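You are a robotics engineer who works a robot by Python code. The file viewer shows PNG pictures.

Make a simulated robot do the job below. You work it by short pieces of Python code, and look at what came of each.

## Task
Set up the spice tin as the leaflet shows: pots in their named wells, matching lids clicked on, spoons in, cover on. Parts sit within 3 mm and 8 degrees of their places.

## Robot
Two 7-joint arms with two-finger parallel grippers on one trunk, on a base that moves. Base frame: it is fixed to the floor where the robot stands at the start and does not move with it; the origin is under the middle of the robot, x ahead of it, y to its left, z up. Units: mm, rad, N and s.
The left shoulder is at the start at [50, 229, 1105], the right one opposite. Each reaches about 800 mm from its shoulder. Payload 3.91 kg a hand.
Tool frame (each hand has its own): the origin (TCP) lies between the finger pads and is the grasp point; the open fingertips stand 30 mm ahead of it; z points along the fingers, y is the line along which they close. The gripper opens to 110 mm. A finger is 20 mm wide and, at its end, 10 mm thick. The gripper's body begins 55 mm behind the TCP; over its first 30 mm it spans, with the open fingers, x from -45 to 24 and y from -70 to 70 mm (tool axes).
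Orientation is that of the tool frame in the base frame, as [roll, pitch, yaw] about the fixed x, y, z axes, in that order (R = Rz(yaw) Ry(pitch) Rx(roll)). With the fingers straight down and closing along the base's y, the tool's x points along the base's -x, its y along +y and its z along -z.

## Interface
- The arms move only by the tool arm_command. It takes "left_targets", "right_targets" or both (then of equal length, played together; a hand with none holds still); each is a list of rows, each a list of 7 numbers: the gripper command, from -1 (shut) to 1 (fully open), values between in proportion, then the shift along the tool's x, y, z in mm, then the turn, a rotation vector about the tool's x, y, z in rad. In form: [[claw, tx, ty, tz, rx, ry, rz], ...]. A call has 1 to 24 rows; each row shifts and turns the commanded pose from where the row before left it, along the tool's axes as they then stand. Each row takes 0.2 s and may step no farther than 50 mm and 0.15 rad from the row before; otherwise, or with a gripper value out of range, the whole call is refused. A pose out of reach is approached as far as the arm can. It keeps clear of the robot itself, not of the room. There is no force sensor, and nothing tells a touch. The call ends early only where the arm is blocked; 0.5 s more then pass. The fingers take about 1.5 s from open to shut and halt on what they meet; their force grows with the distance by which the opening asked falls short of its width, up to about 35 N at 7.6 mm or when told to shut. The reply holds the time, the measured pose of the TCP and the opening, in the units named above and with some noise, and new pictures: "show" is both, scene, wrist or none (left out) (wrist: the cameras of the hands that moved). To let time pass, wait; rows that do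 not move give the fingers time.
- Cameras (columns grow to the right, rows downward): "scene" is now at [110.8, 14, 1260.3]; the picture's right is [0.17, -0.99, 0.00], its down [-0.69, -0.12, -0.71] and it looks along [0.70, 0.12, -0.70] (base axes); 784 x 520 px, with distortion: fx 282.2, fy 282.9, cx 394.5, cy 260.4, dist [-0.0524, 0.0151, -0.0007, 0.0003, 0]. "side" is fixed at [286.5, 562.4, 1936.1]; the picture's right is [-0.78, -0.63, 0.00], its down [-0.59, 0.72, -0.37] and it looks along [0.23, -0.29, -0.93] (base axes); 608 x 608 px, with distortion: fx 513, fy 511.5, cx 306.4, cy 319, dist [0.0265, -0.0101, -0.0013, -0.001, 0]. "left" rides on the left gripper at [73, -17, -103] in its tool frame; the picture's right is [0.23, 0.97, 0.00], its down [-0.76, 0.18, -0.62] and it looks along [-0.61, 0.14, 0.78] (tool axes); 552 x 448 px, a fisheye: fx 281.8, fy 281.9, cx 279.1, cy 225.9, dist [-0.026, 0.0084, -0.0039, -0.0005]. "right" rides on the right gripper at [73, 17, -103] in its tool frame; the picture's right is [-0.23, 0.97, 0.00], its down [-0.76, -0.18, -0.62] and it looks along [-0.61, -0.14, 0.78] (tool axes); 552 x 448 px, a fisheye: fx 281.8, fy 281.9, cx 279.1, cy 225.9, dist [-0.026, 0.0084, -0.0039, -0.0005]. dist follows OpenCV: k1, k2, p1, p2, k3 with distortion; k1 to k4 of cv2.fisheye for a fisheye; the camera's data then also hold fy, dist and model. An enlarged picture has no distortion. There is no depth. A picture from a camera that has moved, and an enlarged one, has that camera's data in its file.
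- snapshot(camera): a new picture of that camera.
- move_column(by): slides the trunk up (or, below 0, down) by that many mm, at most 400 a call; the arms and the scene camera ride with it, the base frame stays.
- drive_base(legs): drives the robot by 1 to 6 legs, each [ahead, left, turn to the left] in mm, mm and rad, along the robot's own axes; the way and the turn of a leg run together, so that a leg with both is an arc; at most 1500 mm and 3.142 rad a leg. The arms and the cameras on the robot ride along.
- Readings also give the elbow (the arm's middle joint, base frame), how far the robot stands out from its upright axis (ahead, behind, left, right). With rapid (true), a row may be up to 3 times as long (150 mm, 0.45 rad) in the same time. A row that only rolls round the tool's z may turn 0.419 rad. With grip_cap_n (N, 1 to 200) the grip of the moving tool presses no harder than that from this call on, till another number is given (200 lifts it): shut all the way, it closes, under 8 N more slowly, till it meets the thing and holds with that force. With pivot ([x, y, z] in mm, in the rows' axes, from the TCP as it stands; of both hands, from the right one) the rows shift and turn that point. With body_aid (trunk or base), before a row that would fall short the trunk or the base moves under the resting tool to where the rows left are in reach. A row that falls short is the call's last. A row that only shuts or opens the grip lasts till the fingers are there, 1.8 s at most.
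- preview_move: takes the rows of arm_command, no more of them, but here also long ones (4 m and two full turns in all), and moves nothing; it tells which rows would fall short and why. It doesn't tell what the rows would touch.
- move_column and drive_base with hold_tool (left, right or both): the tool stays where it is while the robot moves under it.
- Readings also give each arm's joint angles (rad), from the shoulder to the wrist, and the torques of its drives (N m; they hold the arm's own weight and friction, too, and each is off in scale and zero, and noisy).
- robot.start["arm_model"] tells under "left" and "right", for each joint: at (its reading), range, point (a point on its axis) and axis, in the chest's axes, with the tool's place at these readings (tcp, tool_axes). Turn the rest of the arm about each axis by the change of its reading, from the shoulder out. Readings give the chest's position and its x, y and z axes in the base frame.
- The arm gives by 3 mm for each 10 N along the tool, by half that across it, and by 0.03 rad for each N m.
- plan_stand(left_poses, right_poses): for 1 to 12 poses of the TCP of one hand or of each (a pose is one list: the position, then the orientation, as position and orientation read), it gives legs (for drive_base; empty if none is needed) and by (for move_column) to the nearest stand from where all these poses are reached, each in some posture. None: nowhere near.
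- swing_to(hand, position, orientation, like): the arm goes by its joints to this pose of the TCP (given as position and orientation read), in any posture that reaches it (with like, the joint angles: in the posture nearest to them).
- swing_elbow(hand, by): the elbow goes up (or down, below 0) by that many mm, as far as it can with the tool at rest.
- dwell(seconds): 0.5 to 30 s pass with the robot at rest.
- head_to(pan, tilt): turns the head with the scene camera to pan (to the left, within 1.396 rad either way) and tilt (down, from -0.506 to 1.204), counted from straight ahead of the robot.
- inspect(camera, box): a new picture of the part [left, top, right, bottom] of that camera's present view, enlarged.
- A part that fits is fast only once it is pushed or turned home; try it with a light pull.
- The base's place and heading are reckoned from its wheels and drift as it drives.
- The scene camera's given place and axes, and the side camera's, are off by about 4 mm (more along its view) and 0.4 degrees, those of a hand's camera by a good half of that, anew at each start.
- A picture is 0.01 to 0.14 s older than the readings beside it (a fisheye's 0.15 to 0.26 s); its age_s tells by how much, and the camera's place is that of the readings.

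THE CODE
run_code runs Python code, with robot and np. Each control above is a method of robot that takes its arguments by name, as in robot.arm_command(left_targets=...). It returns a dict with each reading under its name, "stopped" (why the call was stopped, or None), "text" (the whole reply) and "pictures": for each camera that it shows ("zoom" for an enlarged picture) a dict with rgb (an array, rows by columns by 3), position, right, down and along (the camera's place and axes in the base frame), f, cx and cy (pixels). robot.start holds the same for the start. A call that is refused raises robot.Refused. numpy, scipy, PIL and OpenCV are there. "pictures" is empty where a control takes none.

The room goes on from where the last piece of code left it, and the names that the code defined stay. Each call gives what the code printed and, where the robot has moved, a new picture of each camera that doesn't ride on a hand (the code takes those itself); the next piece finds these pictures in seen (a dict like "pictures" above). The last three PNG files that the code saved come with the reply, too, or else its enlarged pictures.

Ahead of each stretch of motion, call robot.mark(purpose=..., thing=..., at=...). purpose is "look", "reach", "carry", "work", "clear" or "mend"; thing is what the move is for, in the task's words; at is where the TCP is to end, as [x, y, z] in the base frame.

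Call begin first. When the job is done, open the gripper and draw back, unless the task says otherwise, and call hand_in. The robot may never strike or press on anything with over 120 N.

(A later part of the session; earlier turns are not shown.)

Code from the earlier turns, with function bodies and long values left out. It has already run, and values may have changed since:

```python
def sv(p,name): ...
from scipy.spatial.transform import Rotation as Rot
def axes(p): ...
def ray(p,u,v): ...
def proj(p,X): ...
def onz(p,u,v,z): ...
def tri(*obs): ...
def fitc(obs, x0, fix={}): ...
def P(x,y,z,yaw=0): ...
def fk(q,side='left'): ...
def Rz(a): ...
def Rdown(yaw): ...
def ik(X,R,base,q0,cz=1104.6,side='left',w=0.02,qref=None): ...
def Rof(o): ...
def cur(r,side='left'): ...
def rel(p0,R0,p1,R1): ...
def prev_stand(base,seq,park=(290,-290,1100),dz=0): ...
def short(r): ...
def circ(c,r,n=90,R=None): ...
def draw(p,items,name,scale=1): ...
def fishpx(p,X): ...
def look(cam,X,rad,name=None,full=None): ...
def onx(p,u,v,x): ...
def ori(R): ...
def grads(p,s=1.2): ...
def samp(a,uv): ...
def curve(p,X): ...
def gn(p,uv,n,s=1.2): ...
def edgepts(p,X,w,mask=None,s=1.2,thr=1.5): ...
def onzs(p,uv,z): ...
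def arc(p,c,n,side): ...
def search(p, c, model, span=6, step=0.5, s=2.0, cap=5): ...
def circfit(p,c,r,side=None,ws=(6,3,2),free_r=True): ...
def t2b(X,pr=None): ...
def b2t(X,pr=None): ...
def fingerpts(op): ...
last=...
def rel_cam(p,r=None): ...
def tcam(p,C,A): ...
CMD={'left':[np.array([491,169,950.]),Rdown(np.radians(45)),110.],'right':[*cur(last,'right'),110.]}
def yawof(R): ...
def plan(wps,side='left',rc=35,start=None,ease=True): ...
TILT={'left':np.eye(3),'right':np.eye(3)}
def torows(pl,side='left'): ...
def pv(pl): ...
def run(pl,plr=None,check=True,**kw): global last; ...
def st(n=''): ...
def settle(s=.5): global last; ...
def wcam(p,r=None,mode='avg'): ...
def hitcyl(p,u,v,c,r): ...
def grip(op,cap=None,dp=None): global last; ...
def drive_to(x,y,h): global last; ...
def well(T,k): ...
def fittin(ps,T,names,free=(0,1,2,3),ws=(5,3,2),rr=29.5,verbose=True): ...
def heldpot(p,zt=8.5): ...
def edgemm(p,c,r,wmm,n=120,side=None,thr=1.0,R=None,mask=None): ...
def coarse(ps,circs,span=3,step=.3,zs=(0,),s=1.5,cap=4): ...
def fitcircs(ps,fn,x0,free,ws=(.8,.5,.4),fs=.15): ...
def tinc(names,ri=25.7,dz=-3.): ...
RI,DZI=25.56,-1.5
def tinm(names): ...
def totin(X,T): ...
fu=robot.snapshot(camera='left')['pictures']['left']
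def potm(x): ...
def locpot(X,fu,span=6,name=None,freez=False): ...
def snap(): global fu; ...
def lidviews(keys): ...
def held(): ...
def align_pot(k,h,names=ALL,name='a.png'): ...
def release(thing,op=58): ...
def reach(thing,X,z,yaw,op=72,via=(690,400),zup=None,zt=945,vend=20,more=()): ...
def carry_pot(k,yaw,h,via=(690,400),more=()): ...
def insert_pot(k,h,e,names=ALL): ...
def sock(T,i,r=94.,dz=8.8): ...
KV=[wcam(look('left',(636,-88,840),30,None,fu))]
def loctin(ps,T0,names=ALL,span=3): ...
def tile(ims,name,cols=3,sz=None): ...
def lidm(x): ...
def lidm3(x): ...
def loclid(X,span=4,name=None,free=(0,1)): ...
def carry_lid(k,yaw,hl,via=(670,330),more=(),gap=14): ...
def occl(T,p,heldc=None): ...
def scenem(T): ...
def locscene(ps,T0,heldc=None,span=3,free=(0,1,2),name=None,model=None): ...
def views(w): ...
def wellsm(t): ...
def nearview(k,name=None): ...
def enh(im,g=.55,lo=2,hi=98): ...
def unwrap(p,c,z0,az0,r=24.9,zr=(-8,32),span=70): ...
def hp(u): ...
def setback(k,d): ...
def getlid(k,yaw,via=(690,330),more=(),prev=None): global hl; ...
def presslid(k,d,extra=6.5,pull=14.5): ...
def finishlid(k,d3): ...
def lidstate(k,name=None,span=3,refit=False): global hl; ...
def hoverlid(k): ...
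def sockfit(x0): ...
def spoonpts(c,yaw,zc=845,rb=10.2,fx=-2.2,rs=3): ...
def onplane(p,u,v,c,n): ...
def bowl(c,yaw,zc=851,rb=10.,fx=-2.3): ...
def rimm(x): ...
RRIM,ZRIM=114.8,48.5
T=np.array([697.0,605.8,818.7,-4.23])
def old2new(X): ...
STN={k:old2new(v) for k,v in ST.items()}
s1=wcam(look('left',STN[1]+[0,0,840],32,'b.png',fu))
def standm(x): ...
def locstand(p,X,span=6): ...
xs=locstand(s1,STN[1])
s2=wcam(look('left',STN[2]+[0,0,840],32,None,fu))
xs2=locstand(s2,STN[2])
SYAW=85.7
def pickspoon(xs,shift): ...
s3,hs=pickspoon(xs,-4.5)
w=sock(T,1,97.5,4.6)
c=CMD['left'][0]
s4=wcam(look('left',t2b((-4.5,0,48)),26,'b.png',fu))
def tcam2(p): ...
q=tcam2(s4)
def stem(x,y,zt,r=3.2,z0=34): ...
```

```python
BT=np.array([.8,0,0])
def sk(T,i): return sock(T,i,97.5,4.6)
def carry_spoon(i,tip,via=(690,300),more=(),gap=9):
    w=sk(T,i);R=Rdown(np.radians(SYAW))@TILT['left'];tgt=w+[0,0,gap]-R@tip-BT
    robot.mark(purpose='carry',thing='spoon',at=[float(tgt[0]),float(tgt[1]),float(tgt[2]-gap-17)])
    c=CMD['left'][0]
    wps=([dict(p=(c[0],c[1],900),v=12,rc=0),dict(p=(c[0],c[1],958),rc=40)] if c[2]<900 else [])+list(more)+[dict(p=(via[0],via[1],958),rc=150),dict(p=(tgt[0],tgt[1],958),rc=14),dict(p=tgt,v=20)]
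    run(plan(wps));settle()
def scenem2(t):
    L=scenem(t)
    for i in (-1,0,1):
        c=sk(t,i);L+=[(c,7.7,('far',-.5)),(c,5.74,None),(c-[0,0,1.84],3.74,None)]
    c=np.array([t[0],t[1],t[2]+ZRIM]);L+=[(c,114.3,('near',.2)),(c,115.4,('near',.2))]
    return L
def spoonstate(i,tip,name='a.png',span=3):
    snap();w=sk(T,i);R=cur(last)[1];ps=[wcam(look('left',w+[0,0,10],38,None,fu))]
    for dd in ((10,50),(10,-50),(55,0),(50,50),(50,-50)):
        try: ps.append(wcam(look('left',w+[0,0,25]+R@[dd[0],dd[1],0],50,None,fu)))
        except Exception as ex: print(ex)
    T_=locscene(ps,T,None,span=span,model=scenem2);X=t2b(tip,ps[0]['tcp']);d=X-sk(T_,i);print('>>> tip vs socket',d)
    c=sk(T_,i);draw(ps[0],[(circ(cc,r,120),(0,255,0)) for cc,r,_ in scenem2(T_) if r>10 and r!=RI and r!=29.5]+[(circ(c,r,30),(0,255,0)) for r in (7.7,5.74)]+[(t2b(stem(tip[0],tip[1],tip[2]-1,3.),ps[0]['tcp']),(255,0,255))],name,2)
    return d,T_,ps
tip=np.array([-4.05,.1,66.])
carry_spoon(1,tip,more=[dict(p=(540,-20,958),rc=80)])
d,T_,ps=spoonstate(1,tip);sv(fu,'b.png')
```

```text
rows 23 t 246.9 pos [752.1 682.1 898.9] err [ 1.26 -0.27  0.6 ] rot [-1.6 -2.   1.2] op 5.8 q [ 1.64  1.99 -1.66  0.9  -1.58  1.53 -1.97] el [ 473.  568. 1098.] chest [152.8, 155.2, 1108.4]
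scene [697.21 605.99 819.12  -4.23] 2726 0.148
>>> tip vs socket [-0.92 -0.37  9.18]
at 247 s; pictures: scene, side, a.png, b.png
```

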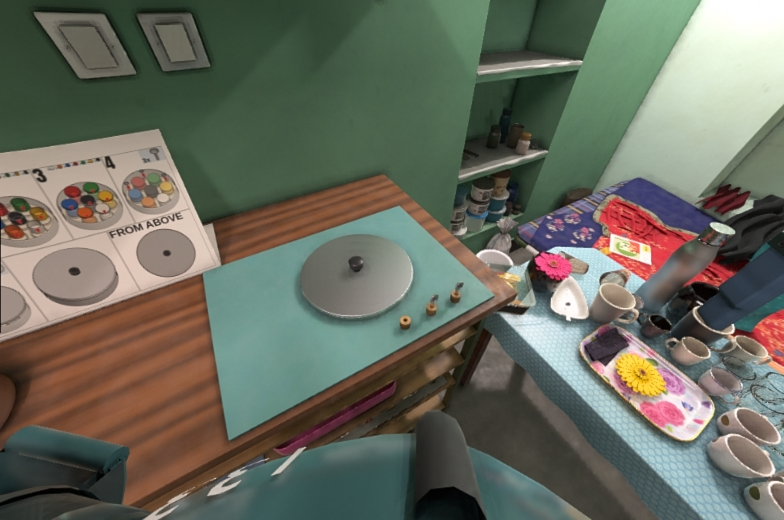

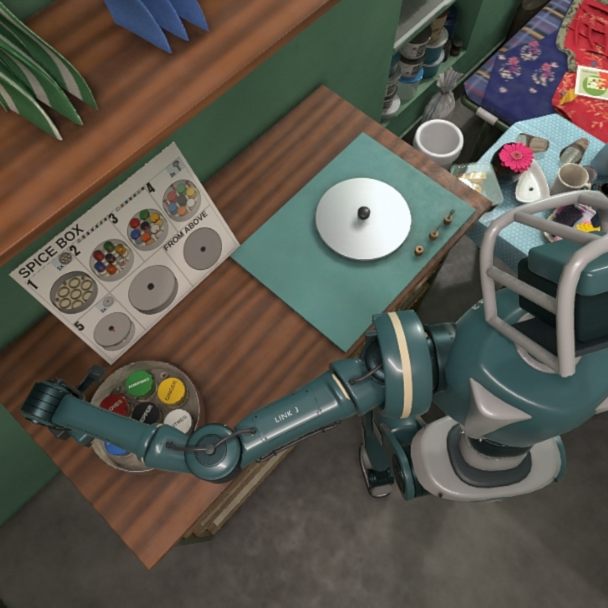

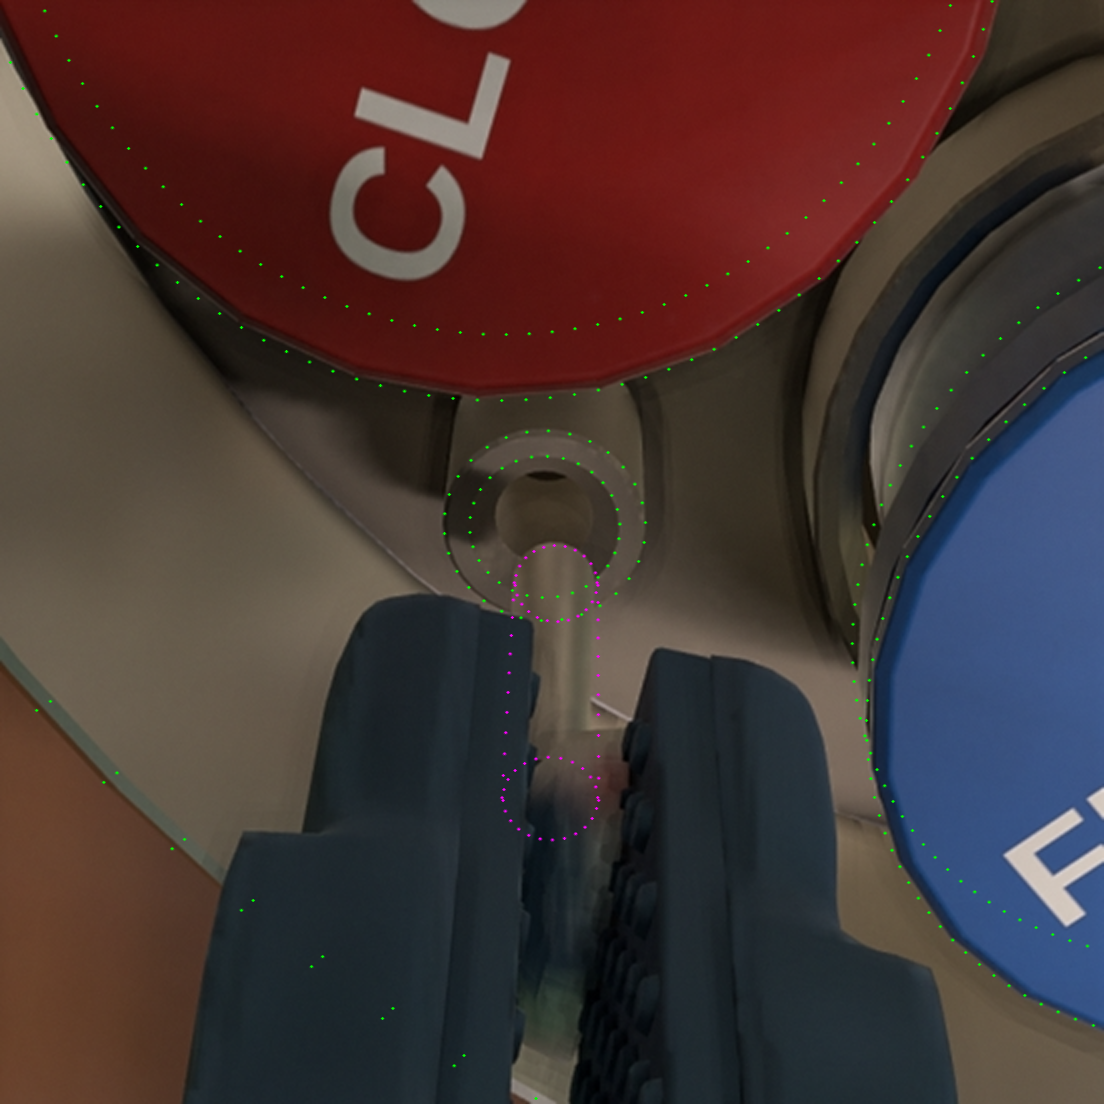

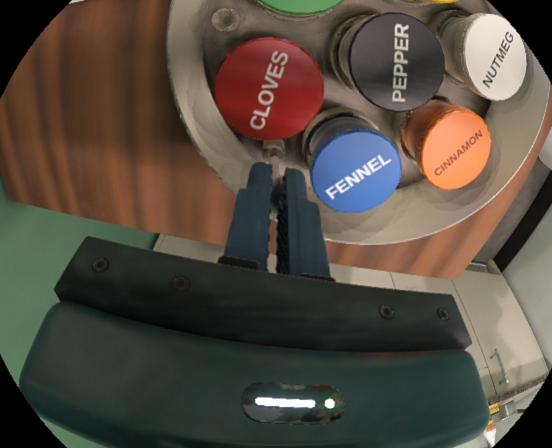

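```python
def insert_spoon(i,tip,d,depth=16.8):
    c=CMD['left'][0]-[d[0]*.85,d[1]*.85,0];z1=c[2]-d[2]
    run(plan([dict(p=(c[0],c[1],z1+5),v=4,rc=1),dict(p=(c[0],c[1],z1-4),v=3.5,rc=0),dict(p=(c[0],c[1],z1-depth),v=5)]));settle()
    r=spoonstate(i,tip);print(last['left_joint torques']);return r
d2,T_,ps=insert_spoon(1,tip,d)
```

```text
rows 7 t 249.2 pos [752.4 682.1 873.7] err [ 0.77 -0.58  1.38] rot [-3.6 -3.   1.1] op 5.8 q [ 1.71  1.98 -1.76  0.87 -1.57  1.48 -1.98] el [ 477.  567. 1092.] chest [151.2, 154.5, 1107.0]
scene [697.6  605.53 818.72  -4.23] 2148 0.154
>>> tip vs socket [ -0.14   0.63 -15.75]
[-1.38, -2.68, 4.02, 0.05, 0.13, -0.07, 0.0]
at 250 s; pictures: scene, side, a.png
```

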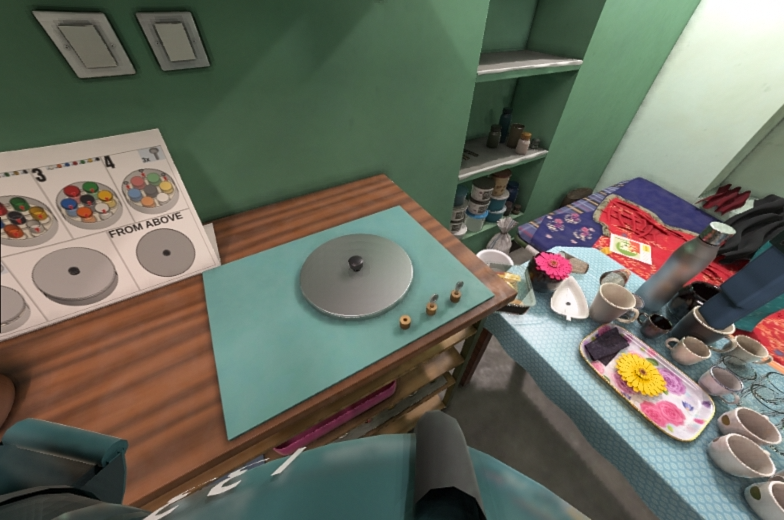

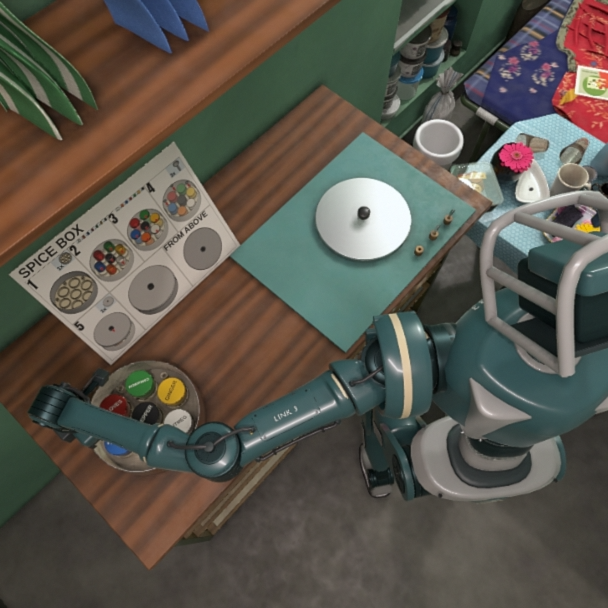

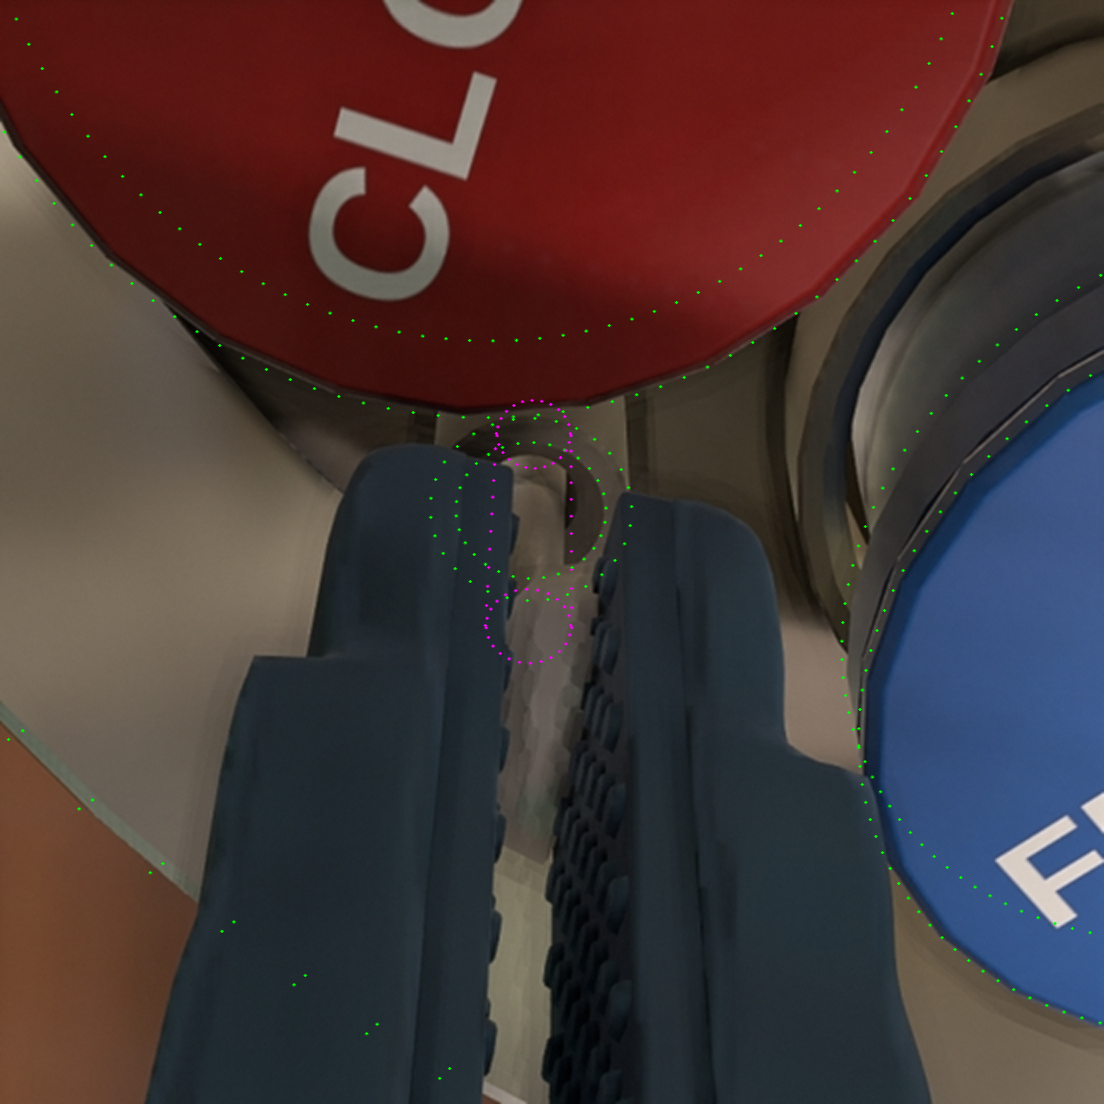

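```python
pb=wcam(look('left',sk(T,1)+[0,0,22],20,None,fu))
release('spoon',10.5);settle();snap()
pa=wcam(look('left',sk(T,1)+[0,0,22],20,None,fu));tile([enh(pb['rgb'],.8),enh(pa['rgb'],.8)],'a.png',2)
```

```text
rows  t 250.2 pos [753.2 681.9 872.2] err [ 1.57 -0.78 -0.12] rot [-3.6 -3.   1.1] op 10.7 q [ 1.71  1.98 -1.77  0.88 -1.57  1.48 -1.98] el [ 478.  568. 1095.] chest [151.4, 154.7, 1107.0]
at 251 s; pictures: scene, side, a.png
```

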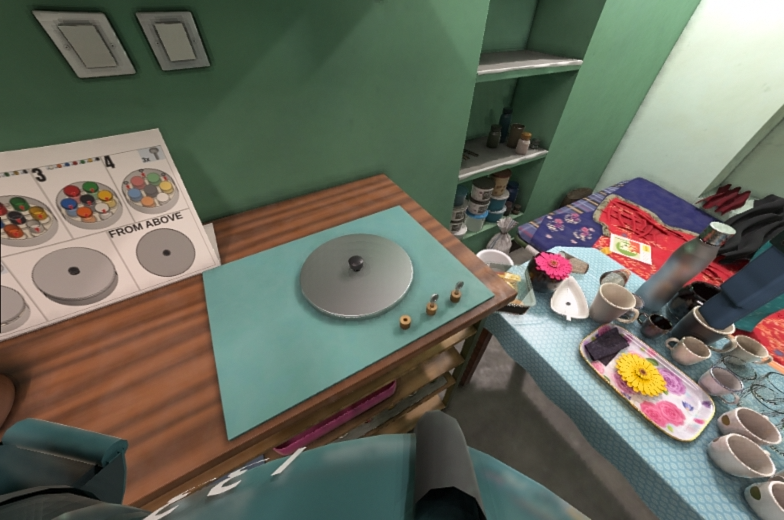

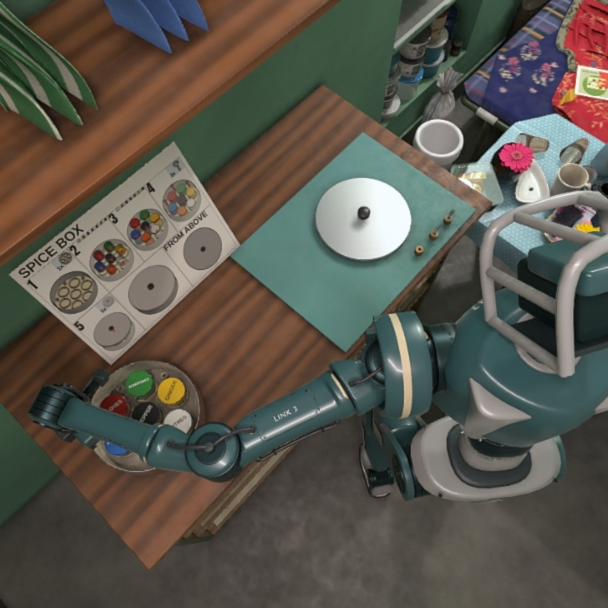

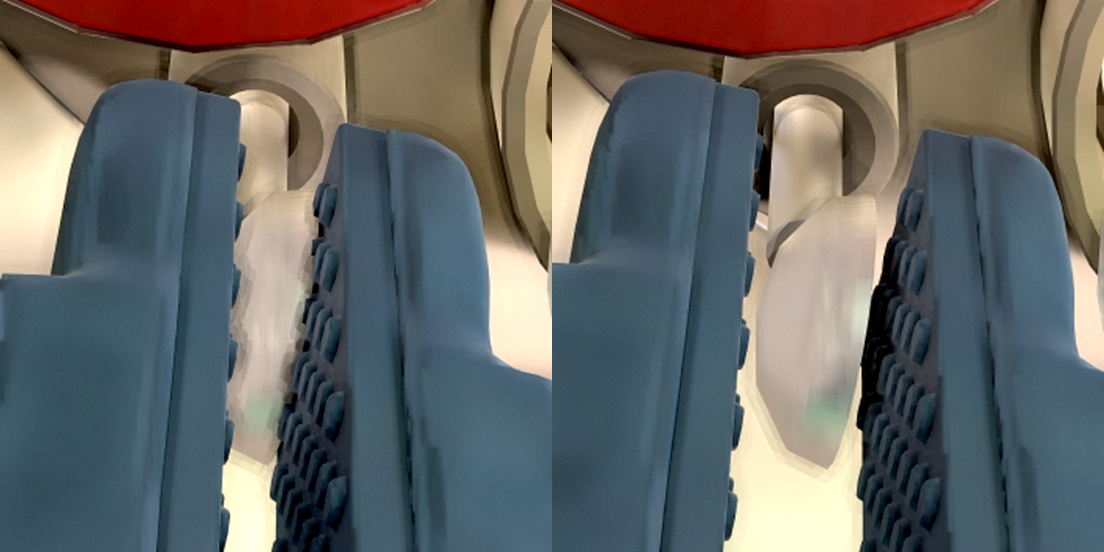

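```python
T[:2]=(T[:2]+T_[:2])/2
reach('spoon',xs2[:3]*[1,1,0],902,SYAW,op=30,via=(690,300),zup=902,zt=930,vend=20,more=[dict(p=(560,-20,930),rc=100)]);settle()
snap();s2=wcam(look('left',np.r_[xs2[:2],840],32,None,fu));xs2=locstand(s2,xs2,3)
draw(s2,[(circ(c,r,40),(0,255,0)) for c,r,_ in standm(xs2)]+[(X,col) for X,col in zip(bowl(xs2[:2],-4.3,zc=852.5,fx=-3.2),((0,255,0),(255,255,0),(255,0,255)))],'a.png')
s3_=wcam(look('left',STN[3]+[0,0,840],32,None,fu));xs3=locstand(s3_,STN[3])
KV.append(wcam(look('left',(636,-90,835),30,None,fu)))
zs=look('side',(735,690,840),45,'b.png')
```

```text
rows 23 t 255.7 pos [ 467.5 -163.4  905.2] err [-0.57 -0.57  3.2 ] rot [-3.6 -0.   1.2] op 29.3 q [ 1.56  0.23 -1.59  1.55 -1.58  1.54  0.45] el [ 601.  104. 1104.] chest [151.5, 154.8, 1106.8]
stand [ 467.46 -163.1   825.5     9.91    4.11] 173 0.044
stand [ 463.71 -222.88  825.5     9.94    4.2 ] 154 0.06
at 256 s; pictures: scene, side, a.png, b.png
```

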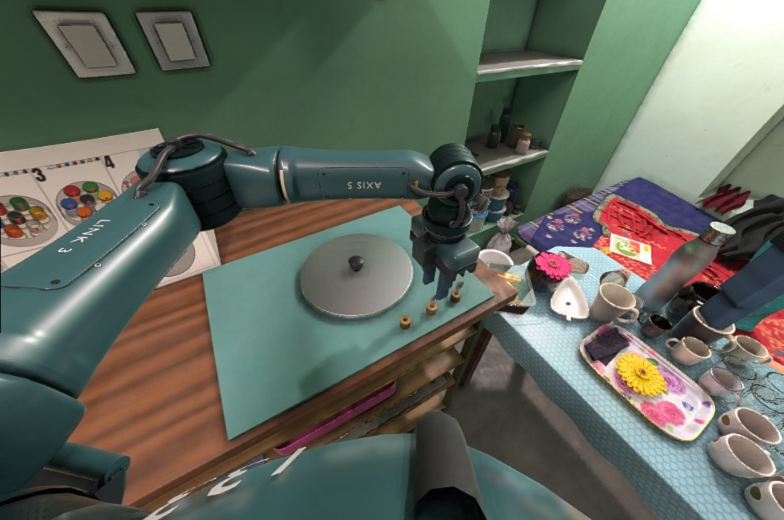

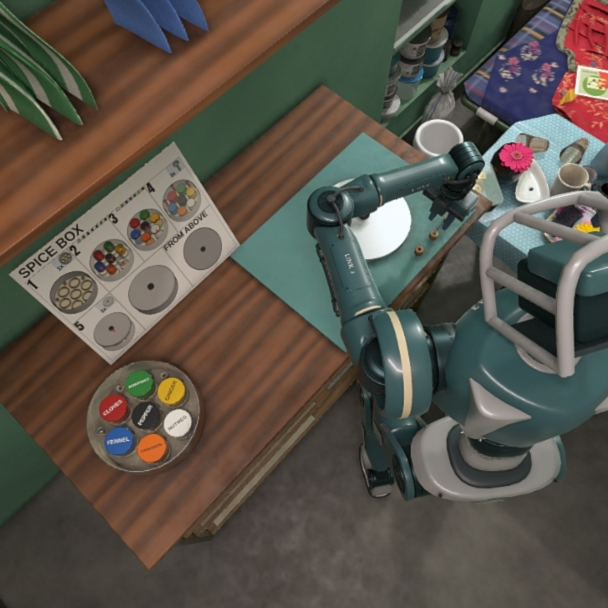

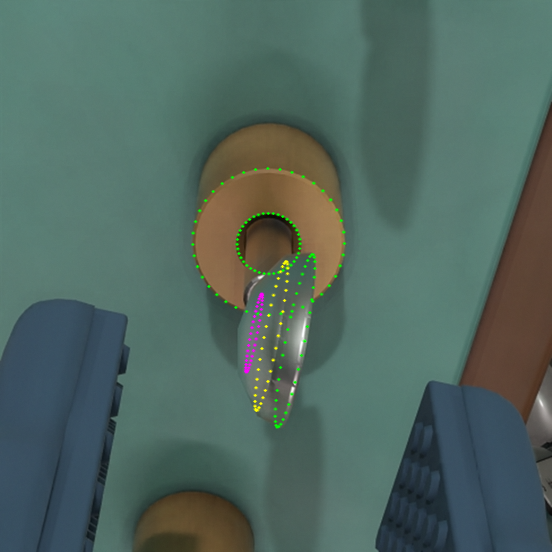

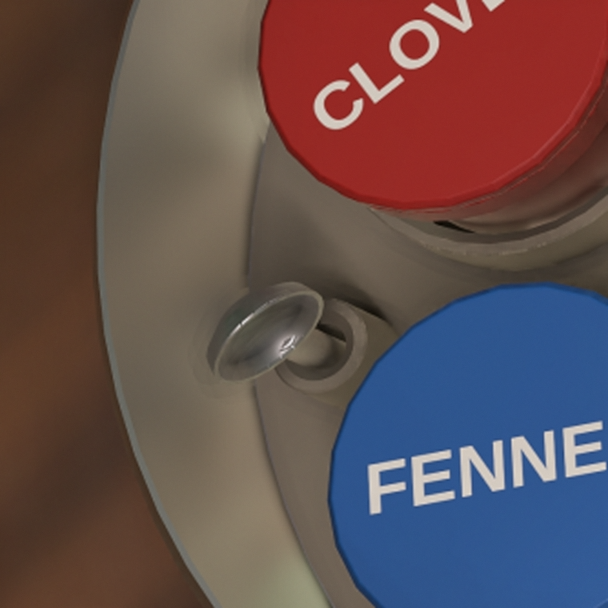

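```python
TL={'left':0.,'right':0.}
def Rx(a): return Rot.from_euler('x',a,degrees=True).as_matrix()
def torows(pl,side='left'):
    p,R=CMD[side][:2];rows=[]
    for k in pl:
        R1=Rdown(np.radians(k[3]))@Rx(k[5] if len(k)>5 else TL[side]);rows.append([float(np.clip(k[4]/55-1,-1,1))]+[float(v) for v in rel(p,R,k[:3],R1)]);p,R=k[:3],R1
    return rows,p,R
def withtilt(pl,a1,f0=.3,f1=.7):
    n=len(pl);a0=TL['left'];return [np.r_[k,np.interp(i/(n-1),[f0,f1],[a0,a1])] for i,k in enumerate(pl)]
def pickspoon(xs,shift,p0):
    R=Rdown(np.radians(SYAW));err=p0['tcp'][0]-CMD['left'][0];c=np.r_[xs[:2],875.8]-R@[shift,-.3,0]-err
    robot.mark(purpose='reach',thing='spoon',at=[float(c[0]),float(c[1]),875.8])
    run(plan([dict(p=(c[0],c[1],CMD['left'][0][2]-6),yaw=SYAW,v=8,rc=3,op=24),dict(p=c,v=10)]));grip(0,25)
    snap();p=wcam(look('left',np.r_[xs[:2],838],26,None,fu));x=locstand(p,xs,2);hs=b2t(x[:3],p['tcp']);print('stand in tool',hs);return p,hs
def carry_spoon(i,tip,tilt=0,via=(690,300),more=(),gap=9):
    w=sk(T,i);R=Rdown(np.radians(SYAW))@Rx(tilt);tgt=w+[0,0,gap]-R@tip-BT
    robot.mark(purpose='carry',thing='spoon',at=[float(tgt[0]),float(tgt[1]),float(tgt[2]-gap-16)])
    c=CMD['left'][0]
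    wps=[dict(p=(c[0],c[1],897),v=12,rc=0),dict(p=(c[0],c[1],958),rc=35)]+list(more)+[dict(p=(via[0],via[1],958),rc=150),dict(p=(tgt[0],tgt[1],958),rc=14),dict(p=tgt,v=20)]
    run(withtilt(plan(wps),tilt));TL['left']=tilt;settle()
s3,hs=pickspoon(xs2,0,s2);sv(s3,'c.png')
tip=np.array([hs[0],.1,hs[2]+15.5])
carry_spoon(0,tip,2.,more=[dict(p=(560,-20,958),rc=80)],via=(720,300))
d,T_,ps=spoonstate(0,tip);sv(fu,'b.png')
```

```text
rows 4 t 257.4 pos [ 468.9 -162.4  875. ] err [1.65 0.48 2.14] rot [0.4 2.  2.2] op 24.3 q [ 1.51  0.23 -1.63  1.55 -1.63  1.49  0.45] el [ 601.  107. 1088.] chest [151.4, 154.7, 1106.8]
rows  t 258.8 pos [ 468.9 -162.4  874.8] err [1.65 0.48 1.94] rot [1.6 2.  2.2] op 5.6 q [ 1.51  0.23 -1.63  1.55 -1.63  1.49  0.45] el [ 601.  107. 1088.] chest [151.4, 154.7, 1106.8]
stand [ 468.19 -163.07  825.5    10.04    4.23] 132 0.028
stand in tool [ 0.48  0.   48.76]
rows 25 t 264.7 pos [792.4 599.4 897.8] err [0.77 0.29 1.27] rot [-4.3  0.1  4.2] op 5.6 q [ 1.63  1.94 -1.66  1.1  -1.57  1.5  -1.71] el [ 489.  560. 1100.] chest [152.8, 156.6, 1105.5]
scene [697.44 605.4  819.37  -4.23] 2514 0.105
>>> tip vs socket [-0.87  0.6   9.08]
at 265 s; pictures: scene, side, c.png, a.png, b.png
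```

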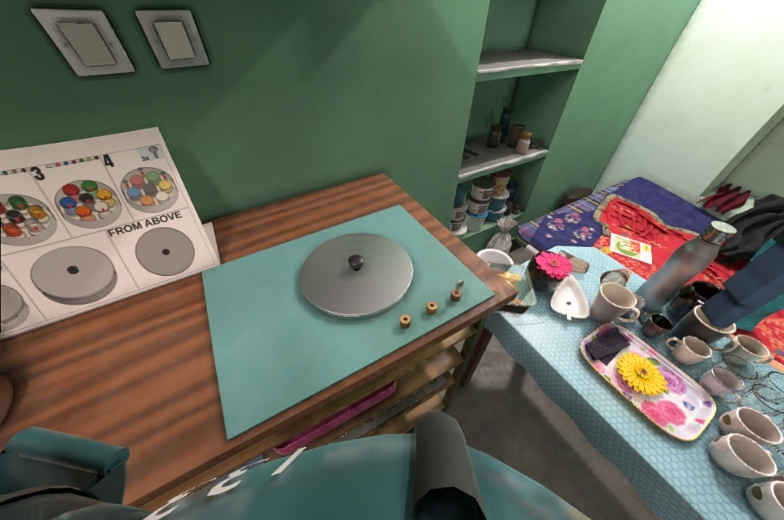

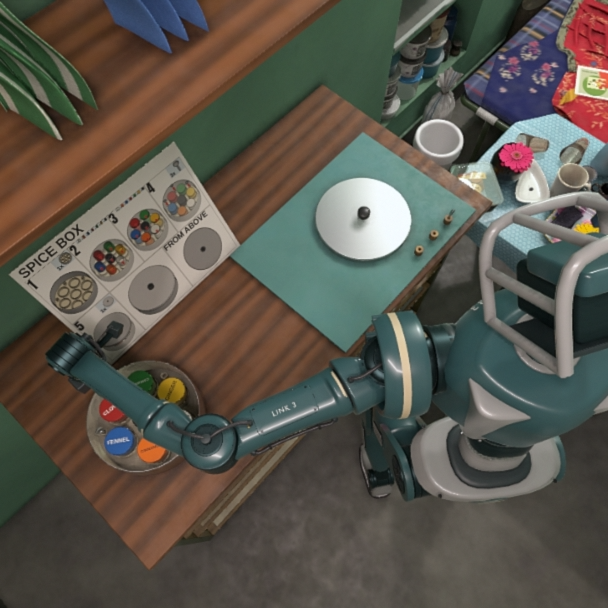

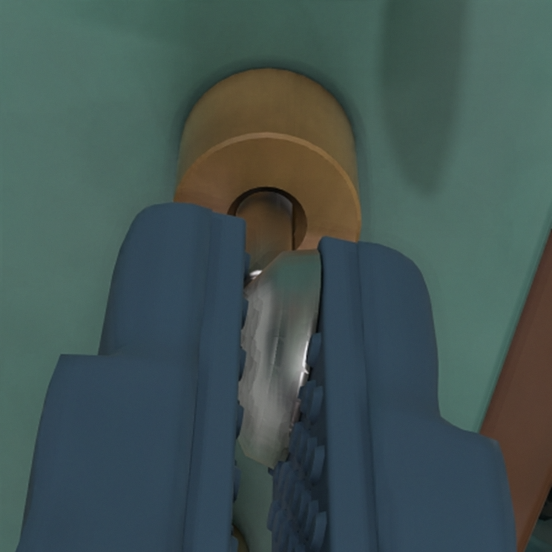

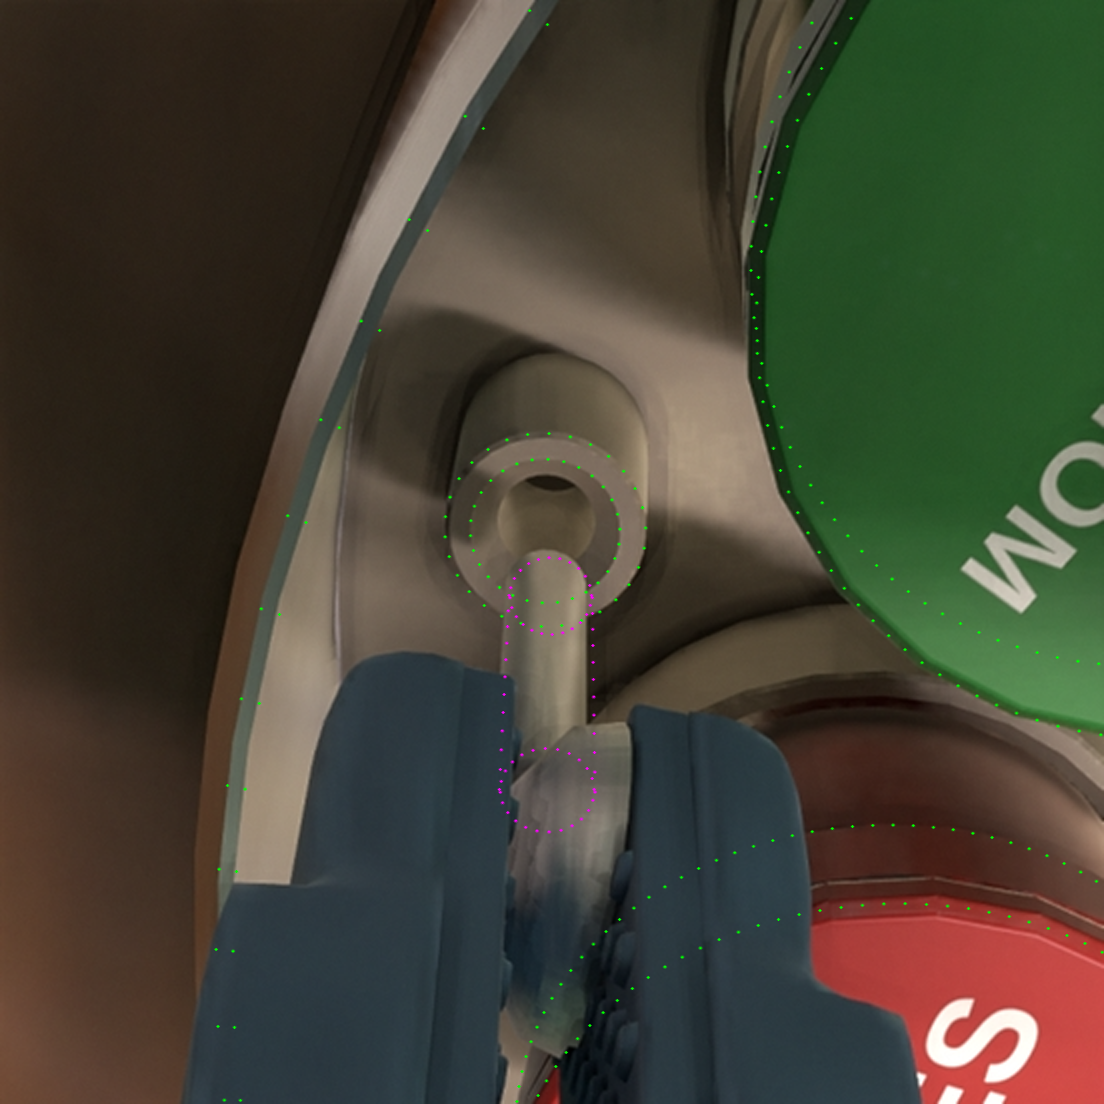

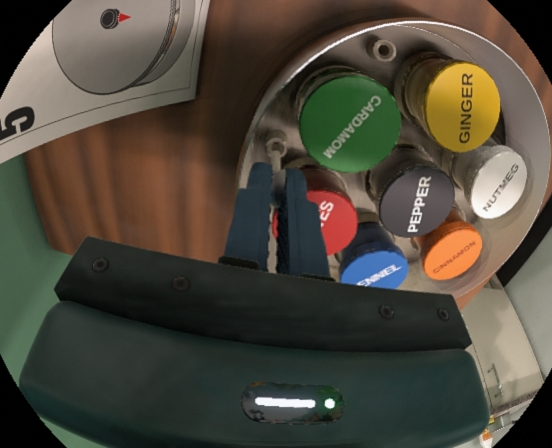

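```python
tip=np.array([.88,-.15,64.7]);d=t2b(tip,ps[0]['tcp'])-sk(T_,0);print(d)
d2,T_,ps=insert_spoon(0,tip,d,16.3)
```

```text
[-0.64  0.18  8.66]
rows 6 t 266.8 pos [792.2 599.7 873. ] err [0.02 0.74 1.43] rot [-3.3 -0.9  4.2] op 5.6 q [ 1.65  1.94 -1.75  1.1  -1.55  1.44 -1.71] el [ 488.  560. 1093.] chest [152.2, 155.4, 1103.5]
scene [698.01 605.24 819.61  -4.23] 2084 0.127
>>> tip vs socket [ -0.62  -0.13 -16.49]
[-0.44, -1.05, 5.41, -0.2, 0.03, -0.03, -0.02]
at 267 s; pictures: scene, side, a.png
```

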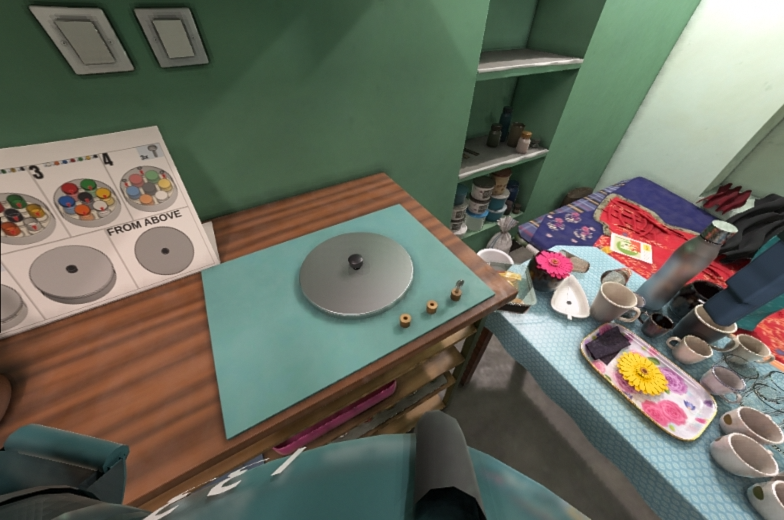

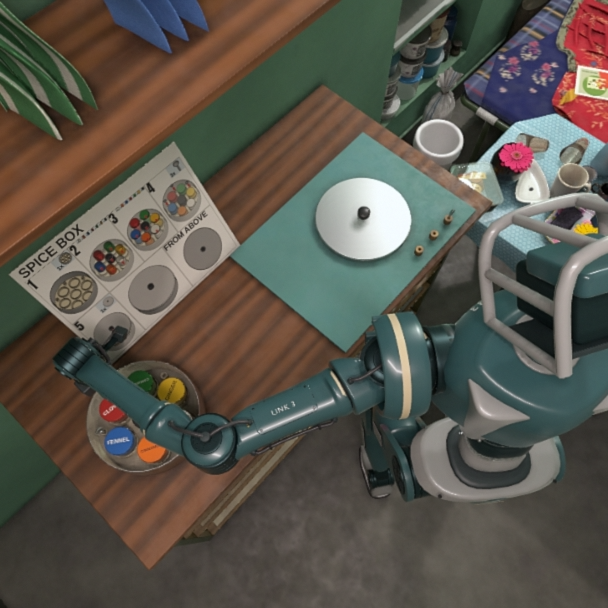

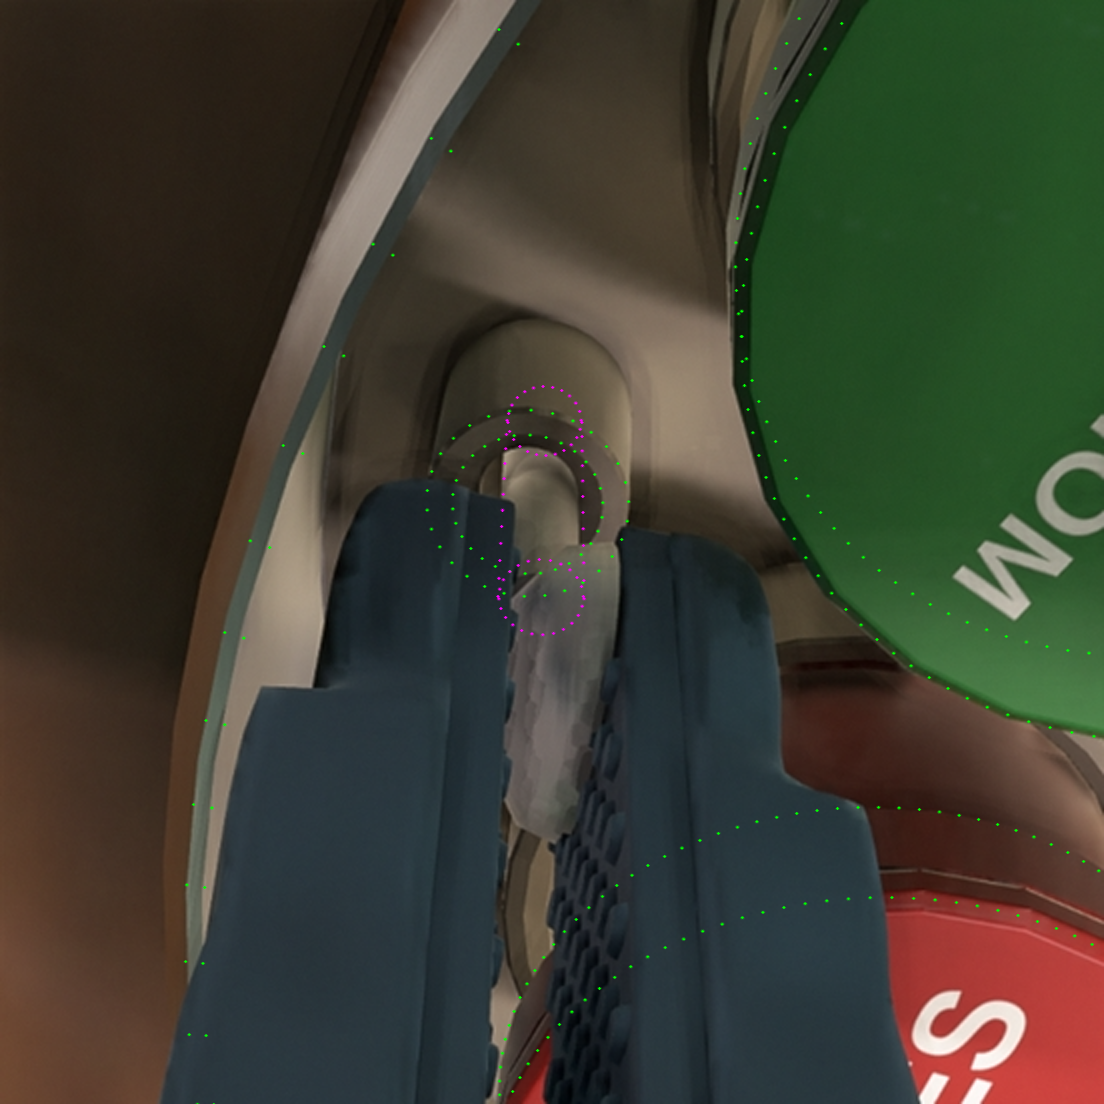

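```python
pb=wcam(look('left',sk(T,0)+[0,0,22],20,None,fu))
release('spoon',10.3);settle();snap()
pa=wcam(look('left',sk(T,0)+[0,0,22],20,None,fu));tile([enh(pb['rgb'],.8),enh(pa['rgb'],.8)],'c.png',2)
X=xs3;robot.mark(purpose='reach',thing='spoon',at=[float(X[0]),float(X[1]),875.8]);c=CMD['left'][0]
pl=plan([dict(p=(c[0],c[1],902),v=20,rc=0),dict(p=(c[0],c[1],930),rc=20),dict(p=(710,300,930),op=30,rc=150),dict(p=(570,-50,930),rc=100),dict(p=(X[0],X[1],930),rc=25),dict(p=(X[0],X[1],900),v=20)])
run(withtilt(pl,0));TL['left']=0;settle()
snap();s2=wcam(look('left',np.r_[xs3[:2],840],32,None,fu));xs3=locstand(s2,xs3,3)
draw(s2,[(circ(c,r,40),(0,255,0)) for c,r,_ in standm(xs3)]+[(X,col) for X,col in zip(bowl(xs3[:2],-4.3,zc=852.5,fx=-3.2),((0,255,0),(255,255,0),(255,0,255)))],'a.png')
KV.append(wcam(look('left',(636,-90,835),30,None,fu)))
zs=look('side',(755,650,840),75,'b.png')
```

```text
rows  t 268.1 pos [792.  599.9 872.9] err [-0.18  0.94  1.33] rot [-3.3 -0.9  4.2] op 10.7 q [ 1.65  1.94 -1.75  1.1  -1.55  1.44 -1.71] el [ 488.  560. 1093.] chest [152.2, 155.4, 1103.7]
rows 23 t 273.7 pos [ 463.8 -222.4  902.4] err [0.09 0.48 2.4 ] rot [-3.6 -1.   3.2] op 29.2 q [ 1.56  0.03 -1.59  1.23 -1.57  1.55  0.33] el [ 567.   59. 1099.] chest [151.8, 155.8, 1102.6]
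stand [ 463.6  -222.63  825.5     9.94    4.11] 168 0.049
at 274 s; pictures: scene, side, c.png, a.png, b.png
```

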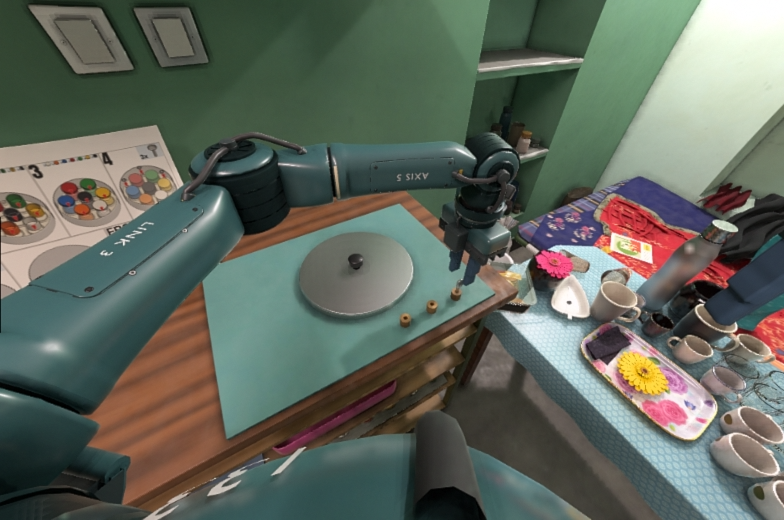

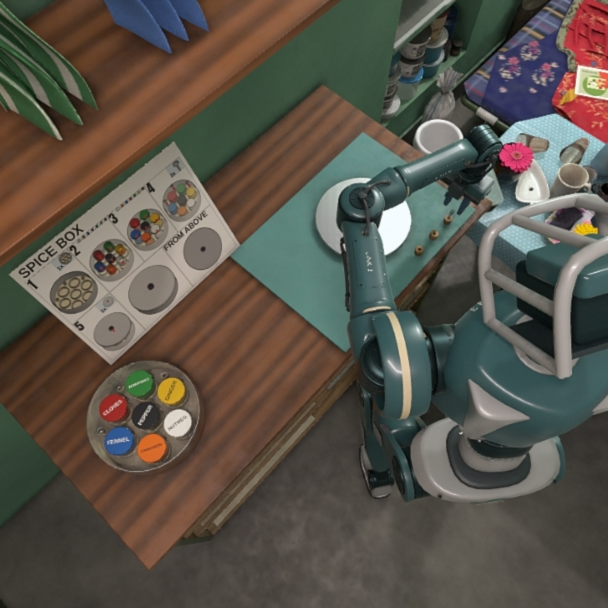

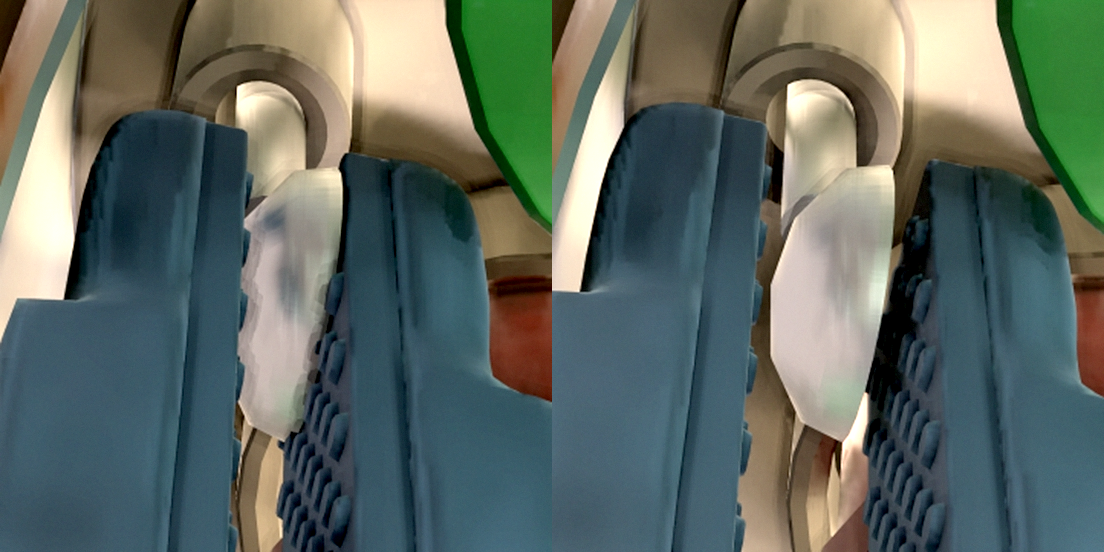

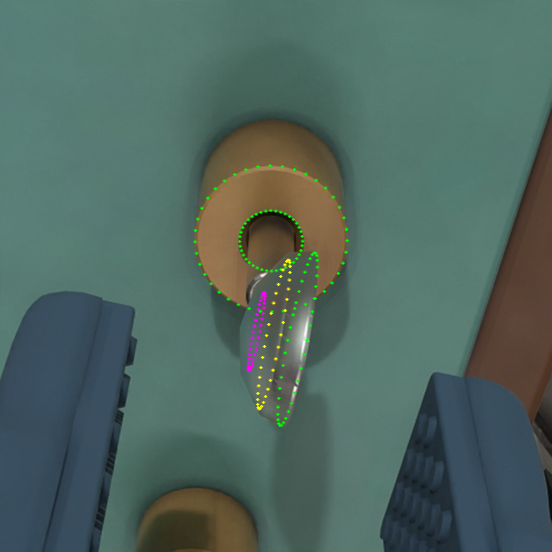

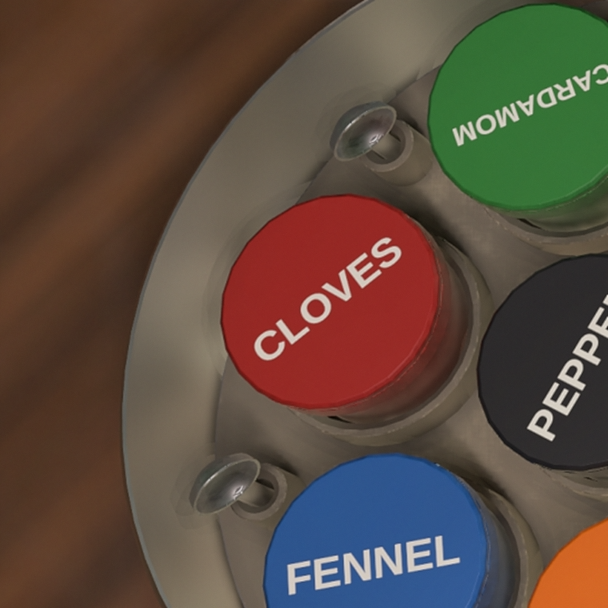

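```python
s3,hs=pickspoon(xs3,4.5,s2);sv(s3,'c.png')
tip=np.array([hs[0],0,hs[2]+15.7])
carry_spoon(-1,tip,0.,more=[dict(p=(570,-50,958),rc=80)],via=(700,300))
d,T_,ps=spoonstate(-1,tip);sv(fu,'b.png')
```

```text
rows 3 t 275.2 pos [ 465.  -218.   875.5] err [1.48 0.74 1.89] rot [-1.6  1.   3.2] op 24.1 q [ 1.52  0.04 -1.62  1.25 -1.61  1.51  0.33] el [ 568.   66. 1085.] chest [151.8, 155.8, 1102.6]
rows  t 276.5 pos [ 465.  -218.   875.4] err [1.48 0.74 1.79] rot [-1.6  4.   3.2] op 5.9 q [ 1.52  0.05 -1.62  1.25 -1.61  1.51  0.33] el [ 568.   66. 1085.] chest [151.9, 155.8, 1102.6]
stand [ 464.08 -222.57  825.5     9.92    4.14] 153 0.037
stand in tool [ 4.17 -0.55 48.99]
rows 24 t 281.7 pos [739.6 521.2 896.8] err [ 0.4  -0.82 -0.19] rot [-1.6  4.   3.2] op 5.9 q [ 1.65  2.09 -1.64  1.57 -1.61  1.57 -1.4 ] el [ 448.  578. 1088.] chest [153.6, 155.1, 1100.7]
scene [696.84 603.62 819.46  -4.23] 747 0.157
>>> tip vs socket [-0.49  1.49  8.09]
at 282 s; pictures: scene, side, c.png, a.png, b.png
```

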